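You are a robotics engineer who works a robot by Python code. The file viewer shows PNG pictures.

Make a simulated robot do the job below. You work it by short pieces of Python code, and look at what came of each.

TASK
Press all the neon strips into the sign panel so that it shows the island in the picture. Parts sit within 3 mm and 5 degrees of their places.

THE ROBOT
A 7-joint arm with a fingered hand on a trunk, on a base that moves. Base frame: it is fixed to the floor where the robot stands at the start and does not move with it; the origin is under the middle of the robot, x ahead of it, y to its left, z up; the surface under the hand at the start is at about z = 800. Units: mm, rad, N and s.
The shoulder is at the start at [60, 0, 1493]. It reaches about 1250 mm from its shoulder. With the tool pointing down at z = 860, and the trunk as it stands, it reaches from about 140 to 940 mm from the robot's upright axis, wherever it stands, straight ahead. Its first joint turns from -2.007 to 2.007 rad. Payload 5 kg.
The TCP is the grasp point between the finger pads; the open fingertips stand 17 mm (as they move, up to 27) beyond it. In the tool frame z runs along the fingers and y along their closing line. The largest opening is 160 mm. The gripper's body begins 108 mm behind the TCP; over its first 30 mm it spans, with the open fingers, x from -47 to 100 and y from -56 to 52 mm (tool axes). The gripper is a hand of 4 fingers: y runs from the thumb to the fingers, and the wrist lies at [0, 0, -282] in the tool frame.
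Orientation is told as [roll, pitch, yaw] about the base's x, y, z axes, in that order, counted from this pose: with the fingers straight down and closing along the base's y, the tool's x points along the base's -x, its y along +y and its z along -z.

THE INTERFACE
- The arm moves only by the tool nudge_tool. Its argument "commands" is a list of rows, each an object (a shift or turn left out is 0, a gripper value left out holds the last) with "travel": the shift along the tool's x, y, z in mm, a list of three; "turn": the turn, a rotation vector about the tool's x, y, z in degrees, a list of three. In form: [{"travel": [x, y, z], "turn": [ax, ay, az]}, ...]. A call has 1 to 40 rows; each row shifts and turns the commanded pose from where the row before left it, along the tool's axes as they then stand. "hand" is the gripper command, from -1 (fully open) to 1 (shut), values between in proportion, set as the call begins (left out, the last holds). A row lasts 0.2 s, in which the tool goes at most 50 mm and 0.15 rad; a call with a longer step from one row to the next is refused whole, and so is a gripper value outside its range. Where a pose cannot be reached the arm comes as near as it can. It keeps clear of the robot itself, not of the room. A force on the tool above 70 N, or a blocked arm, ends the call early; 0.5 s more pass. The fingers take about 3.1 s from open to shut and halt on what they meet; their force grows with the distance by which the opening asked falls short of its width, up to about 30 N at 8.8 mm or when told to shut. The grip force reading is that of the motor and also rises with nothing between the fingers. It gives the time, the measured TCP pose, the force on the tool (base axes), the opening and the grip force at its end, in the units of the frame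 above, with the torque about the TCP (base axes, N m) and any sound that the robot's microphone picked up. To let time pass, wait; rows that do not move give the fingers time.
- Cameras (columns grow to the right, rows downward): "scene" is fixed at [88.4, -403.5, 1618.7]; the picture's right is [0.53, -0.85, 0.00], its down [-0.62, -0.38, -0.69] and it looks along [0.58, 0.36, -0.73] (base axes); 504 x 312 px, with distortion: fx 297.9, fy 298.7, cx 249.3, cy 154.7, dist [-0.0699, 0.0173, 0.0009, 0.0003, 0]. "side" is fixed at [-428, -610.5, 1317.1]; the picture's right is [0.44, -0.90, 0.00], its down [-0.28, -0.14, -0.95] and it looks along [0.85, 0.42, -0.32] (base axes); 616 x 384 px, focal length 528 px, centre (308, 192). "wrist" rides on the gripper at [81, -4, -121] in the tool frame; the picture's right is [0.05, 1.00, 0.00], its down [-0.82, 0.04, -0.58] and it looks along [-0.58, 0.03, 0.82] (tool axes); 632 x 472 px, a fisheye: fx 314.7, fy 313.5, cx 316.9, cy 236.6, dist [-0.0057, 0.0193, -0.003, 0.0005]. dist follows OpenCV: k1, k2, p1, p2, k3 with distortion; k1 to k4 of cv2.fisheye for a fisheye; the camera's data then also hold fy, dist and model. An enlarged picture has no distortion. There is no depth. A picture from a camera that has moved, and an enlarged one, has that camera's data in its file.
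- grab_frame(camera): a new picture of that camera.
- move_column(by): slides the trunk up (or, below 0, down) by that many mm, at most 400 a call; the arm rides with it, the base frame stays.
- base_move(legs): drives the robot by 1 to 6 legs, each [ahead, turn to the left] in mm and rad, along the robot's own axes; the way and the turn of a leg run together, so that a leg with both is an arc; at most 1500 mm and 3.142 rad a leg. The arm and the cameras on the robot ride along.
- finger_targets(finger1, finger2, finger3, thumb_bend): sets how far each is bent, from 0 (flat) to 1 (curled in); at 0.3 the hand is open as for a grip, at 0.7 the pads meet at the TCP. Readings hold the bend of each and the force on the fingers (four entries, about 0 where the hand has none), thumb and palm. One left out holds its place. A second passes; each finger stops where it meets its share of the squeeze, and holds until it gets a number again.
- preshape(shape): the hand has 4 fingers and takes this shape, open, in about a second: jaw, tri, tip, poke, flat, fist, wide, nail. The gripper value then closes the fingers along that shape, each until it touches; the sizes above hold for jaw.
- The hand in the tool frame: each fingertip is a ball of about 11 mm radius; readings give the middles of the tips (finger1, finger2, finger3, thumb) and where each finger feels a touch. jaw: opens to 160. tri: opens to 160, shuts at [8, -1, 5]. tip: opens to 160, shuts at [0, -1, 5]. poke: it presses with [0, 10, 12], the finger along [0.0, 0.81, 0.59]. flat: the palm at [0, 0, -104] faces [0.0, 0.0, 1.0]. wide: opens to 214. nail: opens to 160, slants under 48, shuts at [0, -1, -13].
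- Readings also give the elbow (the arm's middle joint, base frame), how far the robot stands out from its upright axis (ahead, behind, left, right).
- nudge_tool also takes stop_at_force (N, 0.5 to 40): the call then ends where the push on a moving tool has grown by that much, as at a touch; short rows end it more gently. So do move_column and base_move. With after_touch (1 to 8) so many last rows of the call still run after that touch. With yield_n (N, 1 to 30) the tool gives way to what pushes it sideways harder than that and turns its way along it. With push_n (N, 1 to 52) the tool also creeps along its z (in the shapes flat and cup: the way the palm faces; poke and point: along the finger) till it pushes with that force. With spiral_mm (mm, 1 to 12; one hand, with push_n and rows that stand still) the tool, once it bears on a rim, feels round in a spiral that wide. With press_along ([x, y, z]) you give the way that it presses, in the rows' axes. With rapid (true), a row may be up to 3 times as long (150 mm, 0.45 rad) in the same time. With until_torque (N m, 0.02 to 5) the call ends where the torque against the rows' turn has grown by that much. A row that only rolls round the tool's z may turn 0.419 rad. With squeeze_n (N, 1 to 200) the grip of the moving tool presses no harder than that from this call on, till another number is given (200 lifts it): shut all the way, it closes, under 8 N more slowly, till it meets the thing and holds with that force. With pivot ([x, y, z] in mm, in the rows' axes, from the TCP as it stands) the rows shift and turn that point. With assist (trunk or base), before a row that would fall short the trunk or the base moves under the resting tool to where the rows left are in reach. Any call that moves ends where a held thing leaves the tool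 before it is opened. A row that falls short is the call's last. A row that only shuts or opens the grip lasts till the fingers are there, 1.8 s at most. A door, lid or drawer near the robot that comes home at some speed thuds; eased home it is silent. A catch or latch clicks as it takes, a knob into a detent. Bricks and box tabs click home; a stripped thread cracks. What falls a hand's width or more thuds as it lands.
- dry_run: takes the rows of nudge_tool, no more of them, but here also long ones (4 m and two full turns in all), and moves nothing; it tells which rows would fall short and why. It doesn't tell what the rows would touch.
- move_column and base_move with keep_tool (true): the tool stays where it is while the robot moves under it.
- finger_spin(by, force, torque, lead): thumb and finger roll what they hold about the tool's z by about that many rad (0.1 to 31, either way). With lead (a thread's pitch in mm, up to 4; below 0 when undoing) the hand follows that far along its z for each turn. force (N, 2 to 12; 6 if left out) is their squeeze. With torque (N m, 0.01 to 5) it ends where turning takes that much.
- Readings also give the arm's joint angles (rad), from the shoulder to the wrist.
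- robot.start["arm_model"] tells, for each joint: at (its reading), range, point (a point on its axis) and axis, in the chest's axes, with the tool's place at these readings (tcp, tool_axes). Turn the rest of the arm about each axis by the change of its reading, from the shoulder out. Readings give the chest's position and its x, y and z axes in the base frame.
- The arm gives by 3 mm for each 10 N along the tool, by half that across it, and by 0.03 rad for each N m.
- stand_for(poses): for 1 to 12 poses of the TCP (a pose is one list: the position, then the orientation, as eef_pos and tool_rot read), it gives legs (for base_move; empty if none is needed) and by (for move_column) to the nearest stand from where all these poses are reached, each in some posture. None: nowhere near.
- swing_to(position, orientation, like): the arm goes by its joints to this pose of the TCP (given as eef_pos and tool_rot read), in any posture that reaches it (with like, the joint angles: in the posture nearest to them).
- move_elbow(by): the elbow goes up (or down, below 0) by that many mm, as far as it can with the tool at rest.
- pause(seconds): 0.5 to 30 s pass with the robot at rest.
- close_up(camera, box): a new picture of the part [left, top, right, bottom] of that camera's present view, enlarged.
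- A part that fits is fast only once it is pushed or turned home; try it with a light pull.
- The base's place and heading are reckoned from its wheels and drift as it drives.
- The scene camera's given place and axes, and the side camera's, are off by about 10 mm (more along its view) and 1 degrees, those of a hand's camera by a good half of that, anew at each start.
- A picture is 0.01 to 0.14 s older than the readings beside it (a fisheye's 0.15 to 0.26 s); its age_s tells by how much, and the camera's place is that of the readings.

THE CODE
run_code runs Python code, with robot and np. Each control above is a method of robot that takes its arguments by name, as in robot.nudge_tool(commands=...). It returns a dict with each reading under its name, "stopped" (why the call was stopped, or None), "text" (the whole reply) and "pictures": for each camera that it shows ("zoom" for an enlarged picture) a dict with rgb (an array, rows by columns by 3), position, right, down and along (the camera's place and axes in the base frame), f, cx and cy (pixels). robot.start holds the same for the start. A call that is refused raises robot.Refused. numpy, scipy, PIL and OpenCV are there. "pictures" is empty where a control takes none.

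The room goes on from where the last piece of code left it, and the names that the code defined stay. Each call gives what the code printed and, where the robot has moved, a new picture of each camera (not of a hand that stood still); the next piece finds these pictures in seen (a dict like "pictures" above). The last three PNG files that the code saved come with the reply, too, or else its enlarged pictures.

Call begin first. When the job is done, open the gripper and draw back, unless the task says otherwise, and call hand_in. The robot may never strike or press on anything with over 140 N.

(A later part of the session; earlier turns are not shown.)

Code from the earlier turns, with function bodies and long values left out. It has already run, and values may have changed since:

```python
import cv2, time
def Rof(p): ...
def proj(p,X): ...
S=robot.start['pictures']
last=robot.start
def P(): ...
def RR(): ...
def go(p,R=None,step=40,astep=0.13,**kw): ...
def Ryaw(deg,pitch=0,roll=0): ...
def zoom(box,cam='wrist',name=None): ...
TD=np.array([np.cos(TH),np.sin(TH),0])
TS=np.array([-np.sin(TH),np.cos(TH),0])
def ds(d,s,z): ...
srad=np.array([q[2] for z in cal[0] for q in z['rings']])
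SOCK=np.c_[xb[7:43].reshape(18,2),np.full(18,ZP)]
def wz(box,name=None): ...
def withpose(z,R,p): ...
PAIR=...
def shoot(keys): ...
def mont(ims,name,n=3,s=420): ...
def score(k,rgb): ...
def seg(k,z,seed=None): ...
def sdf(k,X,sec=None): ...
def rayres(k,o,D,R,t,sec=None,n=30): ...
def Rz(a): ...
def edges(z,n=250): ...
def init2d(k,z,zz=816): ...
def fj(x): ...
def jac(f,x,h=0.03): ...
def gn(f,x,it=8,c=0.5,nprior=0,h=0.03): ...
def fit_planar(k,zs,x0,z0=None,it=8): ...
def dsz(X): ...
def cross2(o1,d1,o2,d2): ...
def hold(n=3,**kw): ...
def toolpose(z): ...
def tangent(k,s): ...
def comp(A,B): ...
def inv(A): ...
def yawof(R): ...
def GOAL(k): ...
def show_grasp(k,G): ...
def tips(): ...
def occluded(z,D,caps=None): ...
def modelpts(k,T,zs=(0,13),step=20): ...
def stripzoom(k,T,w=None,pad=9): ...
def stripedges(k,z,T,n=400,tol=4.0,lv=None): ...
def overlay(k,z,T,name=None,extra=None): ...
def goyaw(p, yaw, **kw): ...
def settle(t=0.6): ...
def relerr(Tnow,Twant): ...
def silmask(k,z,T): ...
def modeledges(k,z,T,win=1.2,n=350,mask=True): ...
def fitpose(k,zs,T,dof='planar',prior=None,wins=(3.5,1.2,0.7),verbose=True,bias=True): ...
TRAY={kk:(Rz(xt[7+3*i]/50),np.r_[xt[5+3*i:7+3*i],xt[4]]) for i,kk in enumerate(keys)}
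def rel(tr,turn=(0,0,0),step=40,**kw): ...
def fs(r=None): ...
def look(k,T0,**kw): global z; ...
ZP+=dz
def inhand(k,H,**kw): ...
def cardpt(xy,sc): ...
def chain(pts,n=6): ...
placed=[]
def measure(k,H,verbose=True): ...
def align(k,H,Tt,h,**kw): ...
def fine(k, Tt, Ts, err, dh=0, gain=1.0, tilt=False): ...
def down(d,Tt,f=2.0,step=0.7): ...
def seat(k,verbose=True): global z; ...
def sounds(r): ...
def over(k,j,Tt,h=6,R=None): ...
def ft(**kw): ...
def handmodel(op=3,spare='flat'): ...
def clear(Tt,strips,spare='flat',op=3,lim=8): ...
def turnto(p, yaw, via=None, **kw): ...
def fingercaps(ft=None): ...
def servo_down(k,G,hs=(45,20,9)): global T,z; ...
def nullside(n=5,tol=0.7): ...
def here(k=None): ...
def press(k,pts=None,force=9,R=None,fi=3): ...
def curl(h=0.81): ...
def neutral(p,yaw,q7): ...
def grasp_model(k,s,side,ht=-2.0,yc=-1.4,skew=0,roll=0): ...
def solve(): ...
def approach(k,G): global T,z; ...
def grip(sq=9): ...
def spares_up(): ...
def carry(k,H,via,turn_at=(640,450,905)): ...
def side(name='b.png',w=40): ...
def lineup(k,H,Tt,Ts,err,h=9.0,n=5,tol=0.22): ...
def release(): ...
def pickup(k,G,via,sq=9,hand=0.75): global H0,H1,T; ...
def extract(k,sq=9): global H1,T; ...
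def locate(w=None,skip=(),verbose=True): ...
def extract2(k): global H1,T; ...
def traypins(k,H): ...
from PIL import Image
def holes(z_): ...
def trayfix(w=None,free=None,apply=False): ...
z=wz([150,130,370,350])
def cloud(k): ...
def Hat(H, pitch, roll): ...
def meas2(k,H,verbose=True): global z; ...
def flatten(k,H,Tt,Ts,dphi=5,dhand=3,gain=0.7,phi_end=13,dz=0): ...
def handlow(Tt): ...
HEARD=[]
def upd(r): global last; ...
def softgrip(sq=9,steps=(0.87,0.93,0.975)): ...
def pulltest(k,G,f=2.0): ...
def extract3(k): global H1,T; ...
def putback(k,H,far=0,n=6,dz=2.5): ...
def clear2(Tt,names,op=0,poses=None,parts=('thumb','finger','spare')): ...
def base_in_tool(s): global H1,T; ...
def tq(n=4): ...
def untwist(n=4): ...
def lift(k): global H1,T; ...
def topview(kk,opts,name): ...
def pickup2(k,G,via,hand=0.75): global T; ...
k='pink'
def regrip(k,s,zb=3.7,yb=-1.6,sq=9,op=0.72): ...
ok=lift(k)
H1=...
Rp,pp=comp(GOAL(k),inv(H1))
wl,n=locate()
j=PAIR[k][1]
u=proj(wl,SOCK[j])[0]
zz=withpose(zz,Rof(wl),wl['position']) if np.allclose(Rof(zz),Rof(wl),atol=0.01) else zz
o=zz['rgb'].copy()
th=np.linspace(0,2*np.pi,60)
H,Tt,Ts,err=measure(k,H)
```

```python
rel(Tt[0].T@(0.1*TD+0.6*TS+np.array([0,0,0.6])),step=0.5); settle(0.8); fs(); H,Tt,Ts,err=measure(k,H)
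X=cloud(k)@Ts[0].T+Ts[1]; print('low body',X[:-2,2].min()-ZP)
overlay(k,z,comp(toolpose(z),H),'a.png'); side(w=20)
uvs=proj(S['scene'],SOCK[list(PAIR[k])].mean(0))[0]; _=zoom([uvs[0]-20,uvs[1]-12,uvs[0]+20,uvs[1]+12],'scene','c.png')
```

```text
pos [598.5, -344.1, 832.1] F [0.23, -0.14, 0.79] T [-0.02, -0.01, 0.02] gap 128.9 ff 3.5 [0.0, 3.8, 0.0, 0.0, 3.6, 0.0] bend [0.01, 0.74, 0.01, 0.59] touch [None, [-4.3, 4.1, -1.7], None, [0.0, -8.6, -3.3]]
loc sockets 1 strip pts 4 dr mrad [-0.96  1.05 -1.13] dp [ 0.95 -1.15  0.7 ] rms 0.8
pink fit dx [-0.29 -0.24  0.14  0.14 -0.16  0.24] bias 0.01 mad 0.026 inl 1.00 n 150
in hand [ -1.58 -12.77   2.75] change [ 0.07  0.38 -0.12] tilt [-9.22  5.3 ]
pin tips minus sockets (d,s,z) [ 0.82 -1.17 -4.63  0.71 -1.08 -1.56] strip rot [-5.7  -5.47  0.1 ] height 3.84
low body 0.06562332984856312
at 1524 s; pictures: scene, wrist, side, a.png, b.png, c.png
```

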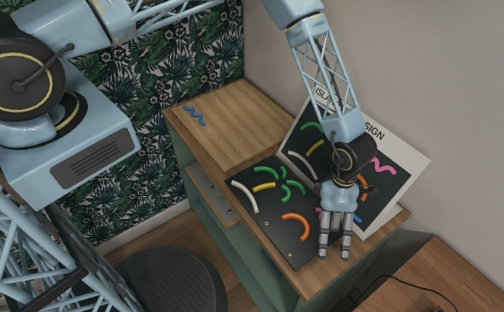

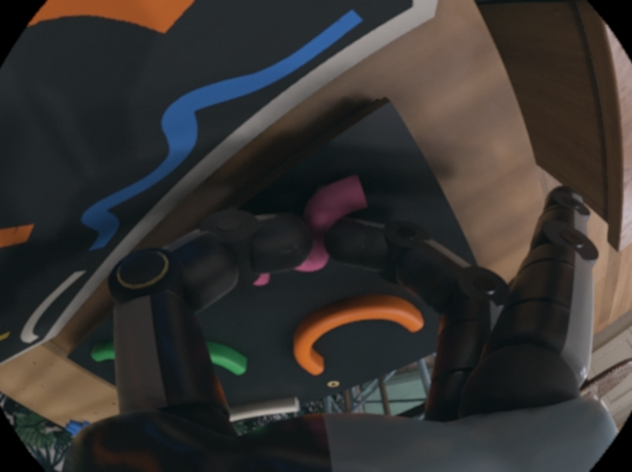

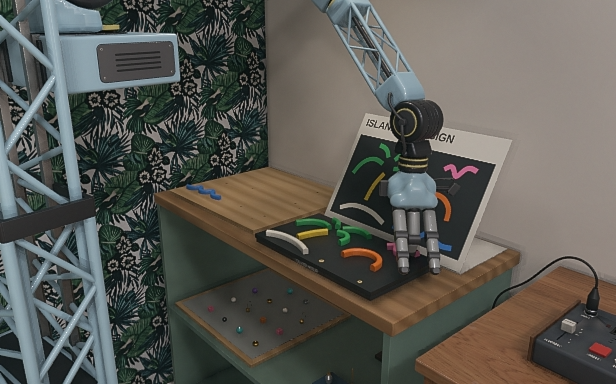

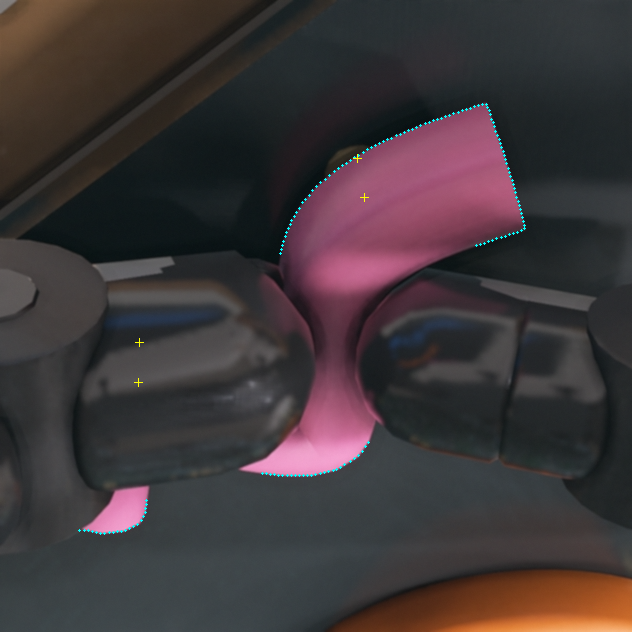

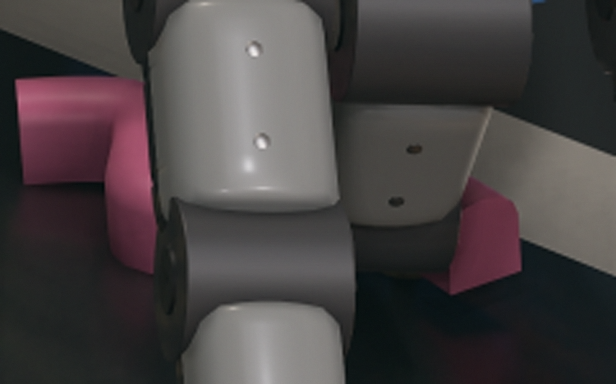

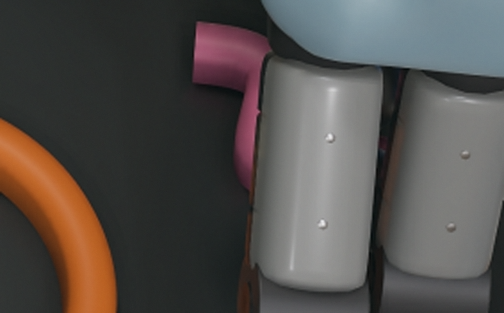

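```python
def meas3(k,H):
    H,Tt,Ts,err=measure(k,H,verbose=False); X=cloud(k)@Ts[0].T+Ts[1]; print('   low body %.1f'%(X[:-2,2].min()-ZP)); return H,Tt,Ts,err
meas2_=meas2; meas2=meas3
for i in range(2):
    H,Tt,Ts,err=flatten(k,H,Tt,Ts,dphi=3,dhand=3,gain=0.0,dz=0,phi_end=0)
    if last['mean force'][2]>2.5: break
meas2=meas2_
handlow(Tt); overlay(k,z,comp(toolpose(z),H),'a.png'); side(w=20)
```

```text
tilt 7.9, foreseen tip offsets [ 0.08 -0.86 -6.63  0.16 -0.85 -6.63] lean 3.5
pos [599.1, -344.4, 831.5] F [0.1, -0.59, 0.58] T [0.01, 0.01, 0.01] gap 128.9 ff 4.0 [0.0, 3.9, 0.0, 0.0, 3.8, 0.1] bend [0.01, 0.74, 0.01, 0.59] touch [None, [-4.5, 3.9, -2.1], None, [0.2, -7.8, -2.2]]
landmark gB OpenCV(4.12.0) /io/opencv/modules/calib3d/src/undistort.dispatch.cpp:347: error: (-215:Assertion failed) CV_IS_MAT(_src) && CV_IS_MAT(_dst) && (_src->rows == 1 || _src->cols == 1) && (_dst->rows == 1 || _dst->cols == 1) && _src->cols + _src->rows - 1 == _dst->rows + _dst->cols - 1 && (CV_MAT_TYPE(_src->type) == CV_32FC2 || CV_MAT_TYPE(_src->type) == CV_64FC2) && (CV_MAT_TYPE(_dst->type) == CV_32FC2 || CV_MAT_TYPE(_dst->type) == CV_64FC2) in function 'cvUndistortPointsInternal'

pink fit dx [-0.54  0.27  0.1   0.02 -0.25  0.14] bias -0.00 mad 0.026 inl 1.00 n 148
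in hand [ -1.36 -12.67   2.6 ] change [-0.49  0.36 -0.04] tilt [-9.56  4.82]
pin tips minus sockets (d,s,z) [ 0.81 -0.62 -4.95  0.88 -0.55 -2.69] strip rot [-3.96 -3.16  0.21] height 3.15
   low body 0.6
   tilt 5.1, foreseen tip offsets [ 0.32 -0.37 -6.15  0.48 -0.34 -6.15] lean 6.1
pos [599.3, -345.2, 830.3] F [0.27, 0.42, 0.22] T [-0.02, -0.03, 0.03] gap 128.9 ff 4.0 [0.0, 3.1, 0.0, 0.0, 3.7, 0.0] bend [0.01, 0.74, 0.01, 0.59] touch [None, [-5.2, 3.6, -1.6], None, [-0.8, -7.8, -1.9]]
pink fit dx [ 0.07  0.23  0.03  0.01  0.06 -0.25] bias -0.04 mad 0.026 inl 1.00 n 153
in hand [ -1.37 -12.73   2.86] change [-0.17 -0.16 -0.02] tilt [-9.4   4.66]
pin tips minus sockets (d,s,z) [ 0.96 -1.47 -6.03  1.1  -1.44 -5.04] strip rot [-1.62 -0.95  0.22] height 1.46
   low body 0.4
   {'thumb': (5.5, [702.0, -64.0]), 'finger': (7.5, [683.0, -87.0]), 'body': (80.5, [709.0, -80.0]), 'spare': (10.0, [639.0, -189.0])} {}
at 1528 s; pictures: scene, wrist, side, a.png, b.png
```

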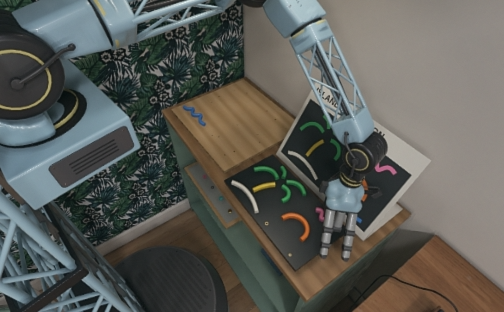

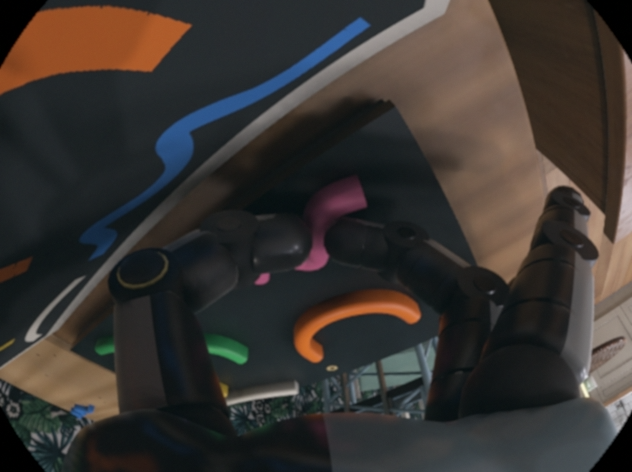

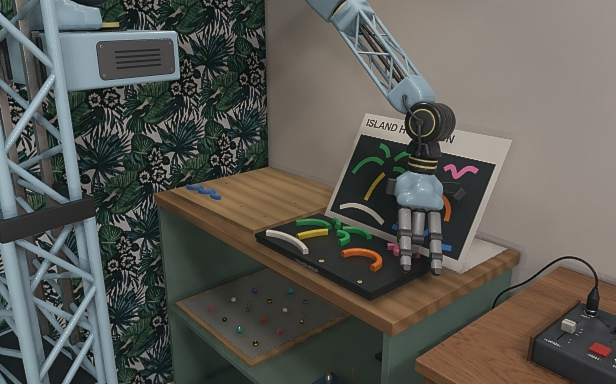

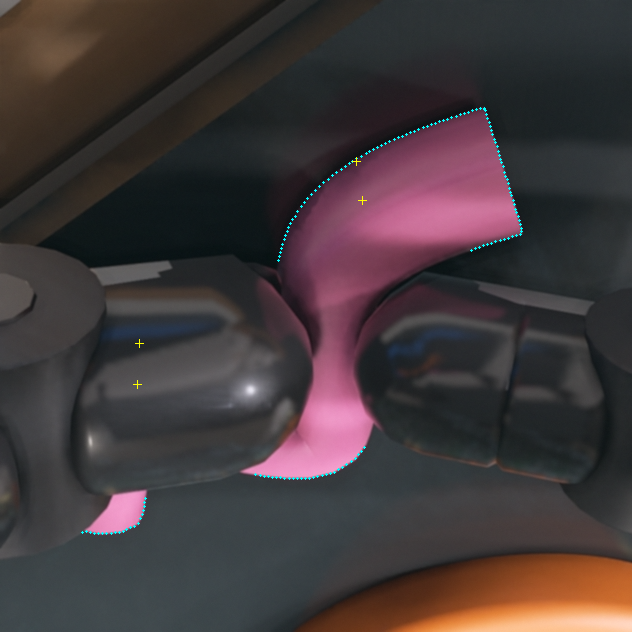

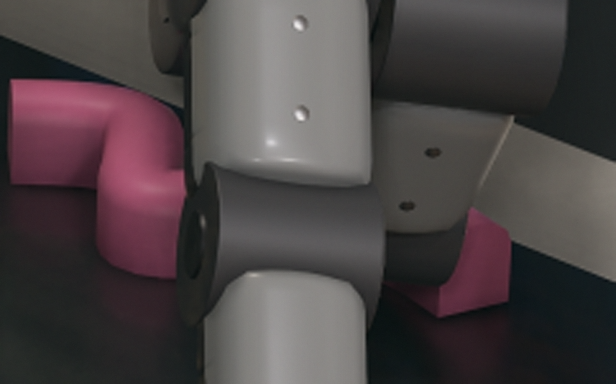

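```python
r=hold(2,hand=0.8,yield_n=6); settle(1.0); fs()
go(P()+[0,0,8],step=2,stop_at_force=4); go(P()+[0,0,22]-6*TD,step=6); go(P()-8*TD,Ryaw(125),step=6,astep=0.04); hold(2,hand=0.76); settle(); fs()
T_,_=seat(k)
if abs(T_[1][2]-ZP)<2.5:
    press(k); go(P()+[0,0,20]-10*TD,step=8); settle(); seat(k)
print(HEARD); side(w=40)
```

```text
pos [599.2, -345.2, 830.2] F [-0.09, 0.44, 0.04] T [-0.02, 0.02, -0.02] gap 14.7 ff 0.1 [0.0, 0.0, 0.1, 0.0, 0.0, 0.0] bend [0.02, 0.71, 0.02, 0.57] touch None
pos [586.3, -339.7, 859.8] F [-0.11, -0.29, -0.28] T [0.0, -0.01, -0.03] gap 17.7 ff 0.1 [0.0, 0.1, 0.0, 0.0, 0.0, 0.1] bend [0.02, 0.71, 0.02, 0.56] touch None
pink fit dx [ 0.43  0.37  0.03 -0.46 -0.09  0.11] bias 0.04 mad 0.060 inl 0.95 n 264
pink seat: pins minus sockets [-0.4  -0.27  0.23 -0.38 -0.26 -0.01] n 6
   >>> heard: snap at 1539.8
press force [-0.4, -1.2, 4.7] [None, None, None, [0.4, -20.9, -1.3]] [0.0, 0.0, 0.0, 0.0, 4.5, 0.0]
landmark yellow OpenCV(4.12.0) /io/opencv/modules/calib3d/src/undistort.dispatch.cpp:347: error: (-215:Assertion failed) CV_IS_MAT(_src) && CV_IS_MAT(_dst) && (_src->rows == 1 || _src->cols == 1) && (_dst->rows == 1 || _dst->cols == 1) && _src->cols + _src->rows - 1 == _dst->rows + _dst->cols - 1 && (CV_MAT_TYPE(_src->type) == CV_32FC2 || CV_MAT_TYPE(_src->type) == CV_64FC2) && (CV_MAT_TYPE(_dst->type) == CV_32FC2 || CV_MAT_TYPE(_dst->type) == CV_64FC2) in function 'cvUndistortPointsInternal'

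press force [-1.9, 0.5, 5.2] [None, None, None, [1.0, -21.0, -1.1]] [0.0, 0.1, 0.0, 0.1, 5.4, 0.1]
pink fit dx [ 0.15 -0.13  0.03 -0.32 -0.01  0.05] bias 0.03 mad 0.048 inl 0.98 n 210
pink seat: pins minus sockets [-0.3  -0.14  0.12 -0.27 -0.14 -0.02] n 4
[('white', 'heard: snap', 1406.4), ('pink', 'heard: snap', 1539.8)]
at 1550 s; pictures: scene, wrist, side, b.png
```

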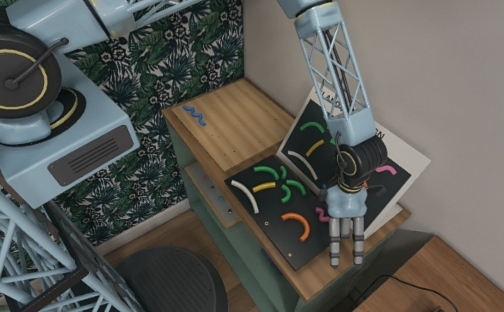

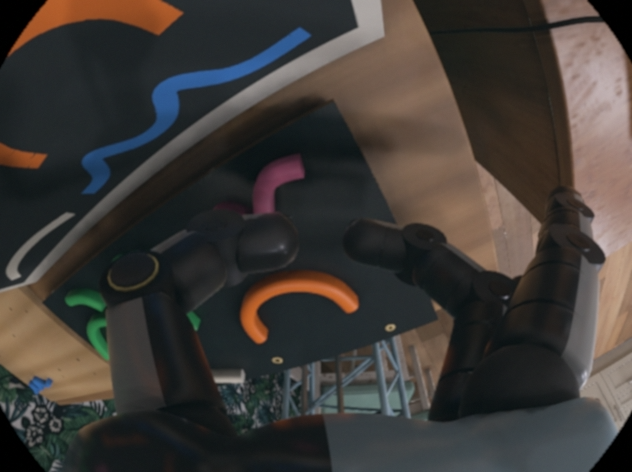

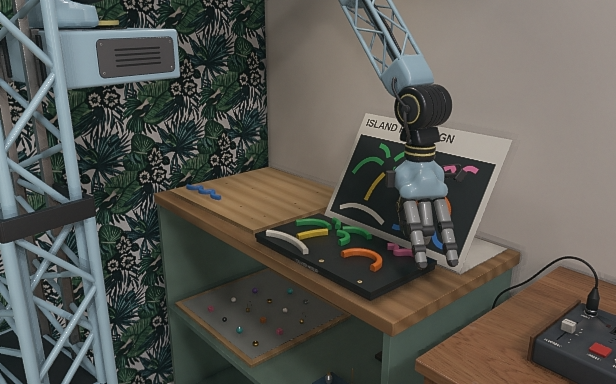

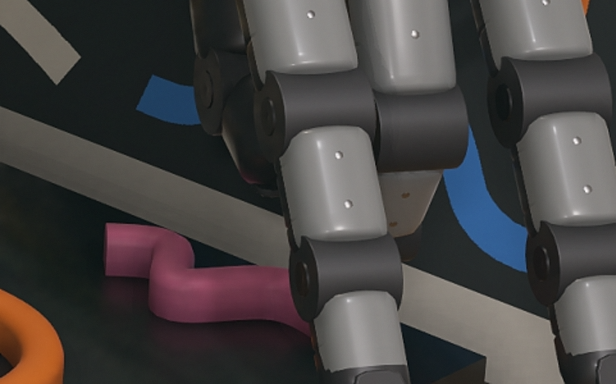

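```python
placed.append('pink'); k='blue'
for s in (0.47,0.48,0.49):
    for roll in (0,-3):
        G_=grasp_model(k,s,1,ht=3.5,roll=roll,yc=-1.6); Tg=comp(GOAL(k),G_)
        print(s,roll,modelpts(k,inv(G_),step=5).mean(0).round(1),round(yawof(comp(TRAY[k],G_)[0])),round(yawof(Tg[0])),clear2(Tg,placed,op=3),clear(Tg,{},lim=30),clear2(Tg,[k],op=4))
topview('blue',[(0.47,1,0),(0.48,1,0),(0.49,1,0)],'a.png')
```

```text
0.47 0 [-4.6  3.8 -3. ] -94 -101 {'spare:pink': 8.9} {} {'thumb:blue': 4.8, 'finger:blue': 3.7}
0.47 -3 [-4.6  4.1 -2.7] -94 -101 {} {} {'thumb:blue': 5.3, 'finger:blue': 3.3}
0.48 0 [-3.3  3.3 -3. ] -87 -94 {'spare:gC': 4.7} {} {'thumb:blue': 4.8, 'finger:blue': 3.8}
0.48 -3 [-3.3  3.7 -2.7] -87 -94 {'spare:gC': 7.3} {} {'thumb:blue': 5.3, 'finger:blue': 3.4}
0.49 0 [-2.  3. -3.] -80 -87 {'spare:gC': -5.4} {} {'thumb:blue': 4.9, 'finger:blue': 3.9}
0.49 -3 [-2.   3.3 -2.8] -80 -87 {'spare:gC': -0.8} {} {'thumb:blue': 5.4, 'finger:blue': 3.4}
at 1550 s; pictures: a.png
```

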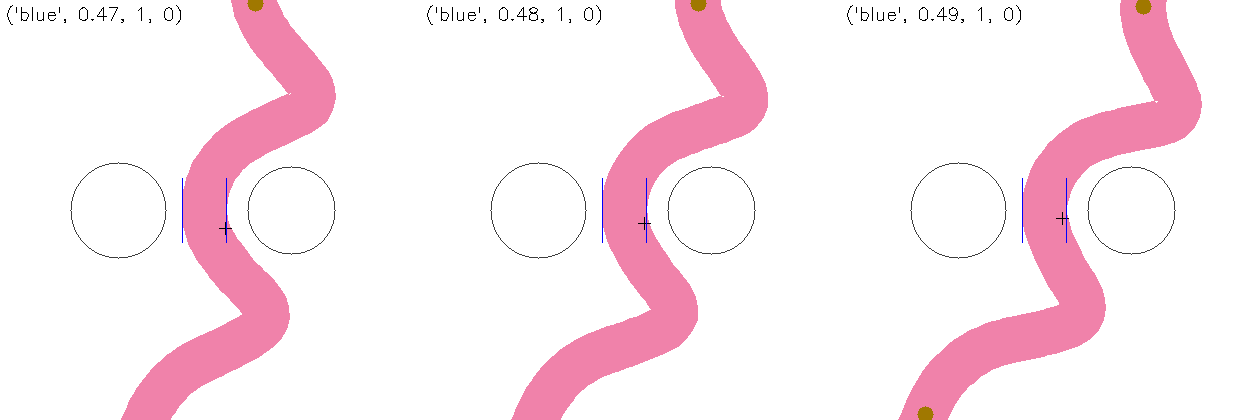

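```python
G=grasp_model(k,0.475,1,roll=-6,ht=3.3,yc=-1.6)
q=dsz(P())[0]; go(ds(600,q[1],930),step=15); go(ds(600,350,1000),step=30); assert turnto(ds(600,400,1020),-90,via=145); print(last['joint angles'],dsz(last['elbow']))
neutral(ds(600,450,1020),-90,0.0)
pickup2(k,G,via=0,hand=0.72)
```

```text
[-0.452, 0.73, -0.278, 2.253, 0.813, 0.255, -0.777] [[ 457.14  419.26 1739.8 ]]
t 1561.9 pos [729.4, 172.9, 1020.6] rpy [ -0.52   0.11 -90.13] F [0.3, 0.0, -0.4] T [0.01, 0.0, -0.02] gap 19.1 ff 0.0 stop None
[-0.339, 0.726, -0.04, 2.197, 0.131, 0.227, -0.045] [[ 472.6   394.47 1742.1 ]]
tray {} own {'thumb:blue': 5.8, 'finger:blue': 2.9} panel {} yaws -90.6087873256588 -97.77575720369028
[-0.311, 0.881, -0.026, 2.117, 0.131, 0.141, -0.051] [[ 517.38  410.12 1681.3 ]]
[-0.618, 1.042, -0.051, 1.988, 0.248, 0.016, 0.126] [[ 471.94  538.44 1611.1 ]]
blue fit dx [-0.    0.   -0.23 -2.17 -1.23  1.19] bias 0.11 mad 0.097 inl 0.87 n 284
err [-0.77 -8.69 63.24] [0.1  0.05 0.53]
blue fit dx [-0.    0.   -0.04 -1.98 -1.36  0.64] bias 0.05 mad 0.067 inl 0.91 n 312
err [ 0.22  0.78 35.16] [ 0.02  0.22 -0.11]
blue fit dx [ 0.    0.   -0.13 -1.48 -0.36 -0.57] bias 0.03 mad 0.060 inl 0.91 n 333
err [-0.55  0.09 13.12] [ 0.24 -0.5  -0.17]
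blue fit dx [ 0.   -0.   -0.15 -1.31 -1.98  0.77] bias 0.05 mad 0.063 inl 0.90 n 334
pos [771.2, 318.1, 817.9] F [-0.26, -0.25, -0.1] T [-0.04, -0.02, 0.01] gap 21.6 ff 0.0 [0.0, 0.0, 0.1, 0.0, 0.1, 0.0] bend [0.02, 0.7, 0.02, 0.55] touch None
err [ 1.54 -0.54  2.47] [ 0.14  0.24 -0.09]
err [ 0.26  0.76 -0.08] [-0.27 -0.32  0.37]
err [-0.23 -0.71  0.48] [ 0.13  0.18 -0.07]
err [ 0.33 -0.01  0.22] [-0.22 -0.13 -0.14]
pos [771.8, 317.8, 817.7] F [0.07, -0.01, -0.32] T [-0.01, 0.02, 0.02] gap 21.6 ff 0.1 [0.0, 0.1, 0.0, 0.0, 0.0, 0.1] bend [0.02, 0.7, 0.02, 0.55] touch None
at 1581 s; pictures: scene, wrist, side, a.png, b.png
```

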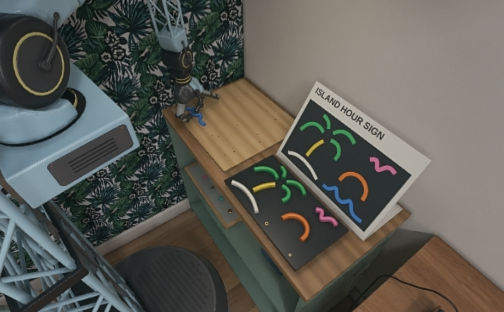

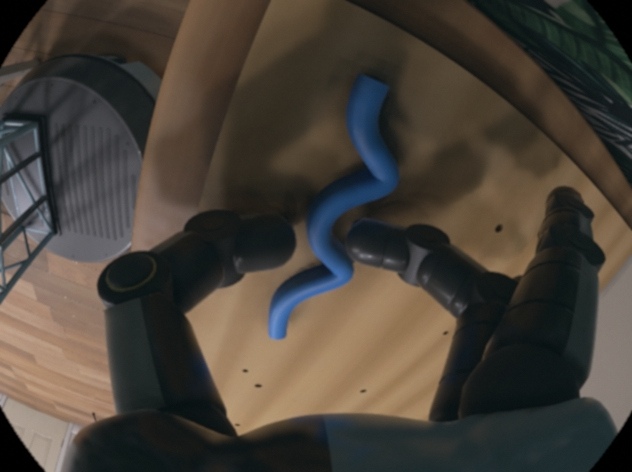

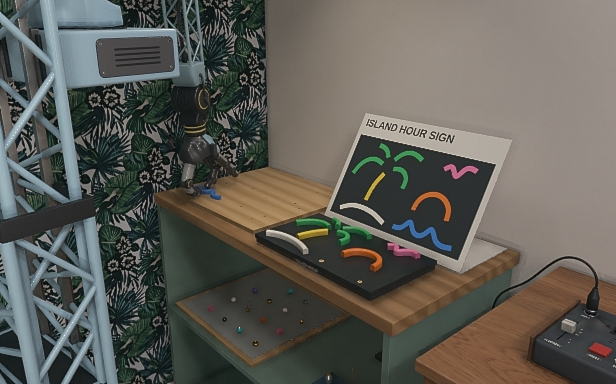

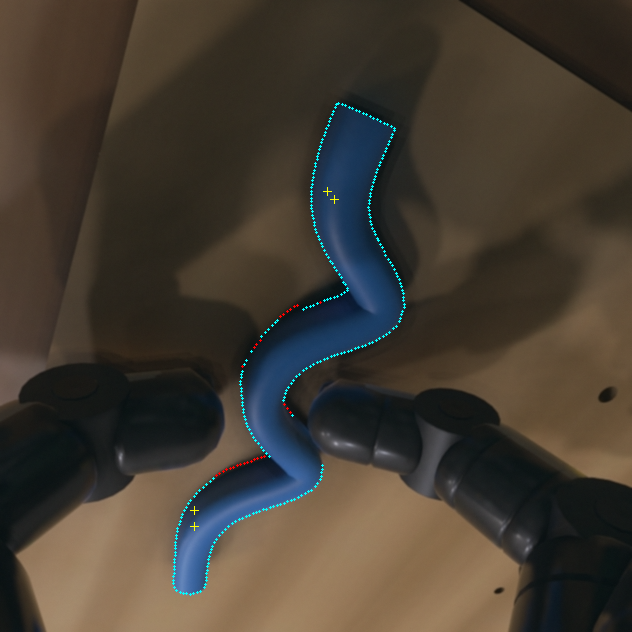

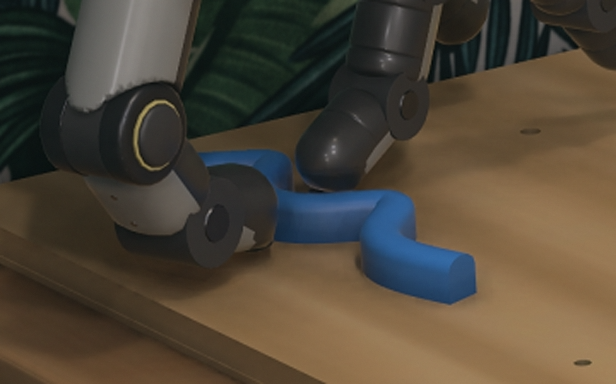

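```python
hold(6,hand=1.0,squeeze_n=10); settle(1.0); fs(); print(last['fingertips']); b=base_in_tool(0.475); side(w=25)
```

```text
pos [772.2, 318.0, 817.9] F [1.58, 1.33, 0.94] T [0.01, -0.11, 0.06] gap 4.7 ff 9.9 [0.5, 8.7, 0.5, 0.1, 7.3, 0.0] bend [0.26, 0.73, 0.26, 0.59] touch [[30.1, 94.1, 13.7], [-5.2, 5.0, -0.8], [-29.6, 93.8, 14.3], [1.4, -7.8, -2.9]]
[[30.3, 95.1, 3.9], [-0.4, 13.6, -10.3], [-30.4, 94.5, 4.1], [0.2, -17.4, -14.1]]
base in tool [-0.49 -2.53  3.09]
at 1584 s; pictures: scene, wrist, side, b.png
```

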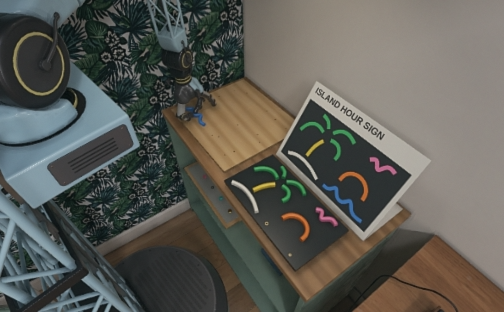

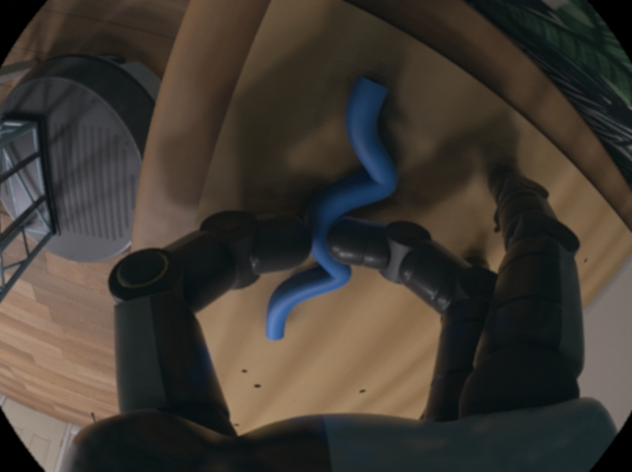

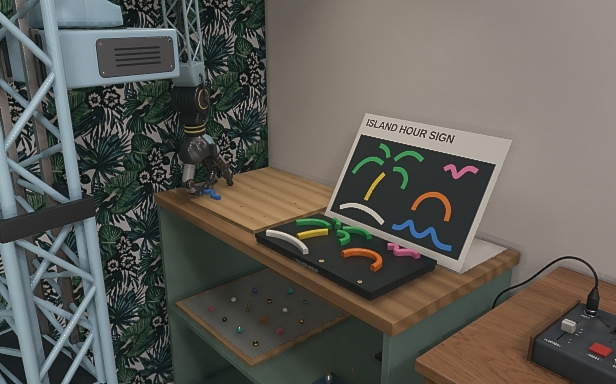

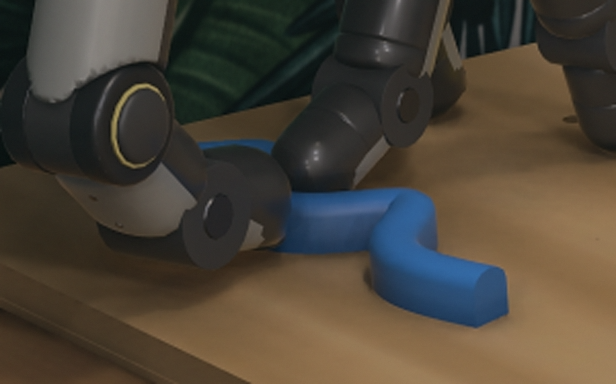

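```python
untwist(); ok=lift(k); print(ok)
if ok:
    spares_up(); H1=inhand(k,H1); overlay(k,z,comp(toolpose(z),H1),'a.png'); side()
```

```text
pos [772.3, 318.1, 818.1] F [0.58, -0.2, 1.01] T [0.02, -0.06, 0.07] gap 4.2 ff 9.9 [0.5, 9.1, 0.3, 0.1, 8.5, 0.0] bend [0.26, 0.73, 0.26, 0.59] touch [[30.0, 93.8, 13.2], [-3.6, 5.3, -1.1], [-30.1, 94.6, 13.9], [1.7, -8.2, -2.8]]
pos [772.5, 319.9, 816.7] F [-0.85, 0.96, 1.12] T [-0.01, -0.05, 0.05] gap 3.8 ff 9.8 [0.3, 9.0, 0.4, 0.0, 9.5, 0.0] bend [0.26, 0.73, 0.26, 0.59] touch [[30.2, 95.2, 13.8], [-4.2, 5.4, -0.9], None, [1.0, -7.6, -3.0]]
   twist 0.068 dx 5.2
   twist -0.033 dx 0.4
blue fit dx [ 0.   -0.    0.16 -2.18 -1.56  0.96] bias -0.03 mad 0.134 inl 0.89 n 295
pos [772.0, 319.6, 817.9] F [-0.44, 0.51, -0.39] T [0.0, 0.01, -0.04] gap 4.6 ff 4.5 [0.0, 5.2, 0.1, 0.0, 4.9, 0.0] bend [0.21, 0.74, 0.21, 0.59] touch [None, [1.4, 5.4, -1.6], None, [0.8, -8.6, -4.3]]
pos [772.0, 319.6, 817.9] F [-0.6, -0.21, -0.62] T [-0.02, 0.03, -0.03] gap 4.6 ff 4.2 [0.1, 5.2, 0.1, 0.1, 4.9, 0.1] bend [0.21, 0.74, 0.21, 0.59] touch [None, [2.3, 4.9, -2.5], None, [1.0, -7.7, -4.3]]
in hand [-3.81 -5.34  3.24] change [-2.76  0.2   0.22] tilt [-0.02  3.05]
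roots [ 0.95  0.88  1.25  0.77  0.96 -0.91] tips [ 1.27  0.91 -5.44  1.09  0.99 -7.6 ] tilt [-2.77 -0.21]
pos [772.7, 318.7, 821.3] F [0.29, 1.41, -0.38] T [-0.01, 0.02, -0.01] gap 4.6 ff 4.2 [0.0, 5.1, 0.1, 0.0, 4.3, 0.0] bend [0.21, 0.74, 0.21, 0.59] touch [None, [0.5, 3.2, -1.3], None, [1.4, -7.9, -4.5]]
pos [772.7, 318.7, 821.2] F [0.16, 1.39, -0.19] T [0.02, 0.0, -0.01] gap 4.6 ff 5.0 [0.1, 5.2, 0.0, 0.0, 4.3, 0.1] bend [0.21, 0.74, 0.21, 0.59] touch [None, [1.4, 4.0, -1.6], None, [0.8, -7.8, -3.9]]
in hand [-3.87 -5.27  4.15] change [-1.49  1.08  0.5 ] tilt [-1.11  1.56]
roots [ 1.91 -0.98  5.69  0.84 -0.49  0.28] tips [ 2.41 -0.82 -0.99  1.34 -0.32 -6.4 ] tilt [-4.27 -1.38]
pos [772.7, 320.2, 823.9] F [0.26, 0.12, -0.65] T [-0.04, 0.02, 0.0] gap 4.7 ff 4.7 [0.1, 5.1, 0.0, 0.0, 4.5, 0.0] bend [0.21, 0.74, 0.21, 0.59] touch [None, [0.1, 4.1, -1.8], None, [0.7, -8.9, -4.2]]
in hand [-4.07 -5.24  4.49] change [-0.88 -0.2  -0.16] tilt [-0.91  0.69]
roots [ 1.   -0.71  7.87  0.28 -0.32  2.23] tips [ 1.61 -0.57  1.2   0.88 -0.18 -4.44] tilt [-5.18 -1.2 ]
pos [771.9, 319.4, 826.6] F [-0.41, 0.12, -0.78] T [0.0, 0.01, -0.03] gap 4.7 ff 4.9 [0.0, 4.9, 0.0, 0.0, 4.7, 0.0] bend [0.21, 0.74, 0.21, 0.59] touch [None, [2.1, 4.1, -1.9], None, [0.5, -9.1, -2.8]]
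in hand [-3.87 -5.35  4.69] change [1.31 1.66 0.31] tilt [-2.58  1.98]
roots [ 1.49 -0.41 11.21  0.38  0.24  3.34] tips [ 1.93 -0.08  4.53  0.83  0.57 -3.34] tilt [-3.8  -2.82]
pos [772.5, 318.8, 826.9] F [-0.08, 0.26, -0.13] T [0.01, 0.02, -0.02] gap 4.7 ff 4.7 [0.1, 5.2, 0.0, 0.1, 4.6, 0.1] bend [0.21, 0.74, 0.21, 0.59] touch [None, [-0.6, 4.8, -2.3], None, [1.0, -8.8, -3.2]]
in hand [-3.96 -5.3   4.73] change [-0.13 -0.23 -0.18] tilt [-2.35  1.86]
roots [ 1.73 -1.08 13.65  0.97 -0.56  6.03] tips [ 2.2  -0.77  6.98  1.43 -0.25 -0.65] tilt [-3.94 -2.65]
True
pos [772.5, 318.8, 826.9] F [-0.01, 0.03, -0.56] T [-0.01, -0.01, 0.03] gap 128.5 ff 4.0 [0.0, 4.3, 0.0, 0.0, 3.9, 0.0] bend [0.03, 0.74, 0.01, 0.59] touch [None, [0.0, 5.3, -2.2], None, [1.2, -9.7, -3.1]]
[[30.7, 123.1, -12.9], [0.0, 12.5, -10.8], [-30.0, 125.2, -16.0], [-0.2, -17.3, -13.6]]
blue fit dx [ 0.01  1.61 -0.   -0.02  0.05  0.07] bias 0.06 mad 0.086 inl 0.97 n 286
in hand [-3.91 -5.31  4.66] change [1.61 0.03 0.01] tilt [-2.37  3.46]
at 1605 s; pictures: scene, wrist, side, a.png, b.png
```

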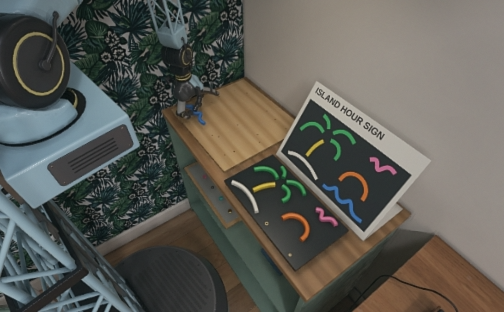

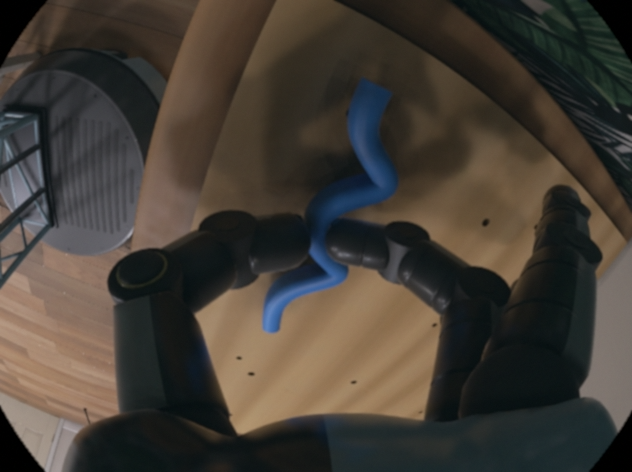

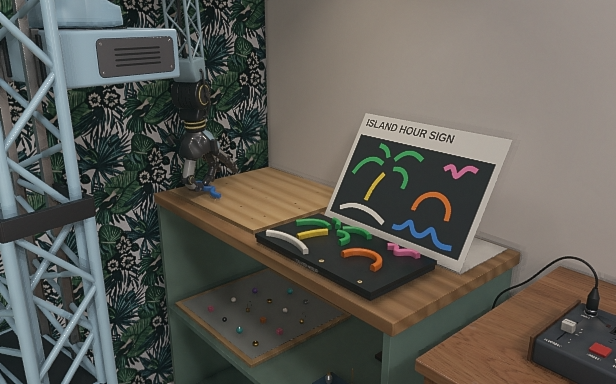

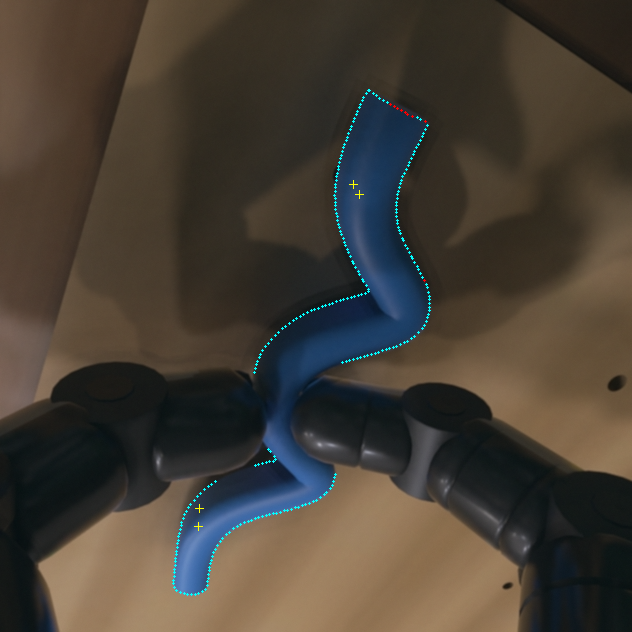

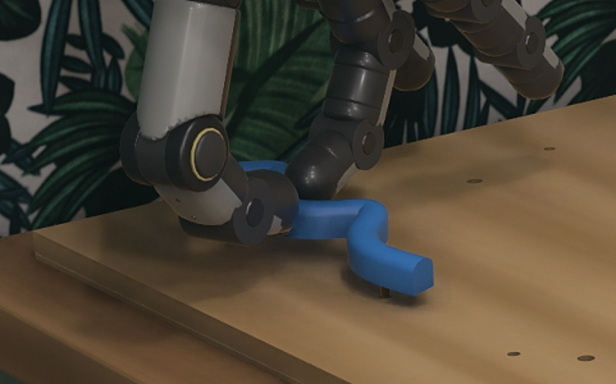

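```python
go(P()+[0,0,5],step=0.9,stop_at_force=2.5); settle(0.6); fs(); H1=inhand(k,H1,verbose=False); Ts,dv=traypins(k,H1)
if dv[:,2].min()>1.5:
    go(P()+[0,0,14],step=3,stop_at_force=3); settle(); fs(); H1=inhand(k,H1,verbose=False)
    go(P()-40*TS,step=8); settle(2.0); fs(); H1=inhand(k,H1)
overlay(k,z,comp(toolpose(z),H1),'a.png'); side()
```

```text
pos [773.4, 319.8, 832.0] F [-0.31, -0.21, -0.71] T [0.01, 0.01, 0.01] gap 128.5 ff 3.8 [0.0, 4.4, 0.0, 0.0, 4.0, 0.1] bend [0.03, 0.74, 0.01, 0.59] touch [None, [-0.3, 4.7, -2.1], None, [1.4, -9.5, -3.2]]
in hand [-3.92 -5.3   4.67] change [-0.14 -0.01 -0.01] tilt [-2.37  3.33]
roots [ 2.44 -0.2  17.32  1.34  0.36 10.8 ] tips [ 2.74  0.1  10.63  1.64  0.65  4.12] tilt [-2.51 -2.55]
pos [772.8, 319.8, 847.0] F [0.06, -0.02, -0.5] T [-0.03, 0.04, 0.02] gap 128.5 ff 4.5 [0.0, 4.5, 0.0, 0.0, 3.9, 0.1] bend [0.03, 0.74, 0.01, 0.59] touch [None, [0.0, 5.2, -1.9], None, [1.0, -9.0, -2.5]]
in hand [-3.75 -5.4   4.21] change [ 0.33  0.41 -0.07] tilt [-2.77  3.66]
pos [755.3, 281.5, 845.7] F [-0.01, 0.1, -0.41] T [-0.01, 0.0, 0.0] gap 128.5 ff 4.2 [0.0, 4.4, 0.1, 0.0, 3.8, 0.1] bend [0.03, 0.74, 0.01, 0.59] touch [None, [-0.3, 4.6, -2.3], None, [1.4, -8.4, -3.0]]
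blue fit dx [ 0.11  0.08  0.01 -0.02  0.04  0.07] bias -0.00 mad 0.052 inl 0.98 n 287
in hand [-3.72 -5.4   4.14] change [0.08 0.11 0.  ] tilt [-2.88  3.74]
at 1612 s; pictures: scene, wrist, side, a.png, b.png
```

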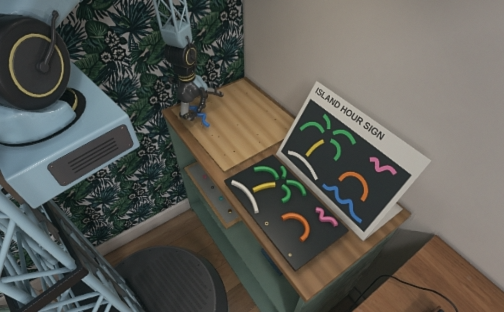

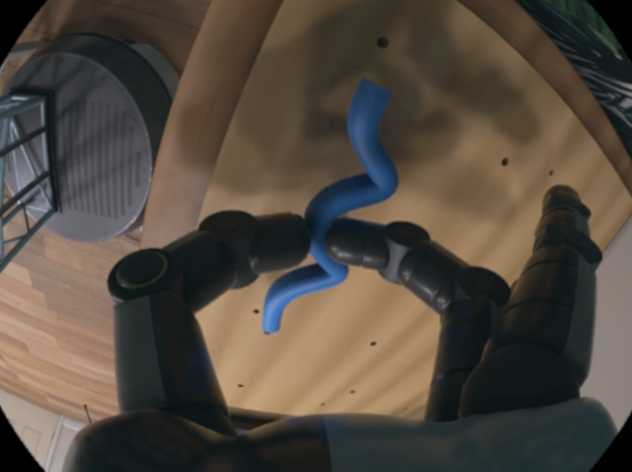

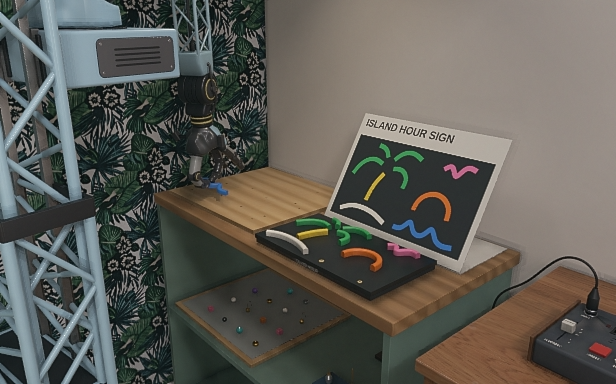

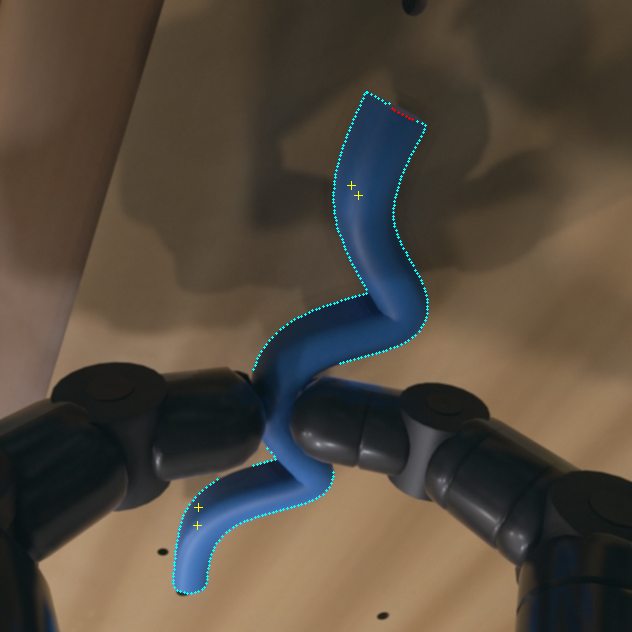

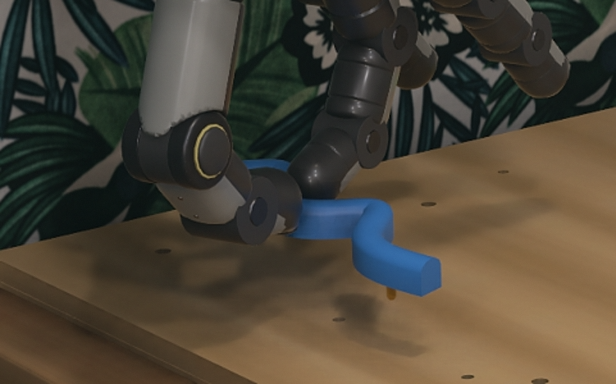

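```python
Rp,pp=comp(GOAL(k),inv(H1)); print(dsz(pp),yawof(Rp),clear2((Rp,pp),placed,op=3))
go(ds(580,480,880),step=10); go(ds(580,300,882),Rp,step=12,astep=0.02); settle(); fs(); H1=inhand(k,H1,verbose=False)
assert np.degrees(np.arccos(-H1[0][2,2]))<10
go(ds(575,dsz(pp)[0,1],882),step=12); settle(); fs(); H=inhand(k,H1,verbose=False); print(last['joint angles'])
assert np.degrees(np.arccos(-H[0][2,2]))<10
Rp,pp=comp(GOAL(k),inv(H)); go(pp+[0,0,45],Rp,step=8,astep=0.03,stop_at_force=5); go(pp+[0,0,24],Rp,step=6,stop_at_force=4); settle()
H,Tt,Ts,err=measure(k,H); align(k,H,Tt,12.5,step=4,stop_at_force=3); H,Tt,Ts,err=measure(k,H); fs(); handlow(Tt)
overlay(k,z,comp(toolpose(z),H),'a.png'); side(w=50)
```

```text
[[532.79 -32.83 829.5 ]] -96.04407704274792 {'spare:gC': 8.4}
pos [650.8, 44.0, 884.1] F [0.03, -0.39, -0.21] T [0.03, 0.0, -0.01] gap 128.5 ff 4.5 [0.1, 4.3, 0.0, 0.1, 3.8, 0.1] bend [0.03, 0.74, 0.01, 0.59] touch [None, [0.5, 5.2, -2.1], None, [0.8, -9.4, -2.6]]
in hand [-3.79 -5.33  4.4 ] change [-0.39 -0.18  0.21] tilt [-2.71  3.34]
pos [517.9, -260.3, 881.3] F [0.3, 0.2, -0.21] T [0.04, -0.04, -0.01] gap 128.5 ff 3.9 [0.0, 4.4, 0.0, 0.0, 3.5, 0.1] bend [0.03, 0.74, 0.01, 0.59] touch [None, [-0.3, 4.4, -1.8], None, [1.0, -8.9, -3.2]]
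in hand [-3.49 -5.28  4.2 ] change [0.15 0.61 0.01] tilt [-3.32  3.49]
[0.649, 1.018, -0.077, 2.18, -0.529, -0.159, -0.283]
no landmarks
blue fit dx [ 0.15  0.15 -0.05 -0.05  0.    0.01] bias 0.09 mad 0.078 inl 0.92 n 285
in hand [-3.5  -5.33  4.18] change [0.17 0.13 0.05] tilt [-3.45  3.65]
pin tips minus sockets (d,s,z) [ 1.22  1.54 16.22  1.43  1.53 16.46] strip rot [0.05 0.39 0.1 ] height 23.34
no landmarks
blue fit dx [ 0.36  0.39  0.04 -0.12  0.21  0.37] bias 0.06 mad 0.065 inl 0.95 n 285
in hand [-3.32 -5.45  3.79] change [ 0.42  0.32 -0.04] tilt [-3.77  4.08]
pin tips minus sockets (d,s,z) [-1.34  1.16  5.1  -0.82  1.14  4.75] strip rot [0.26 0.14 0.25] height 11.92
pos [474.7, -242.4, 841.0] F [0.21, -0.1, -0.4] T [-0.02, -0.03, 0.0] gap 128.5 ff 4.3 [0.1, 4.4, 0.0, 0.0, 3.5, 0.0] bend [0.03, 0.74, 0.01, 0.59] touch [None, [0.1, 5.4, -1.3], None, [0.8, -7.9, -3.1]]
   {'thumb': (16.6, [514.0, -37.0]), 'finger': (18.2, [543.0, -28.0]), 'body': (92.3, [521.0, -27.0]), 'spare': (21.6, [635.0, 34.0])} {'spare:gC': 14.7}
at 1631 s; pictures: scene, wrist, side, a.png, b.png
```

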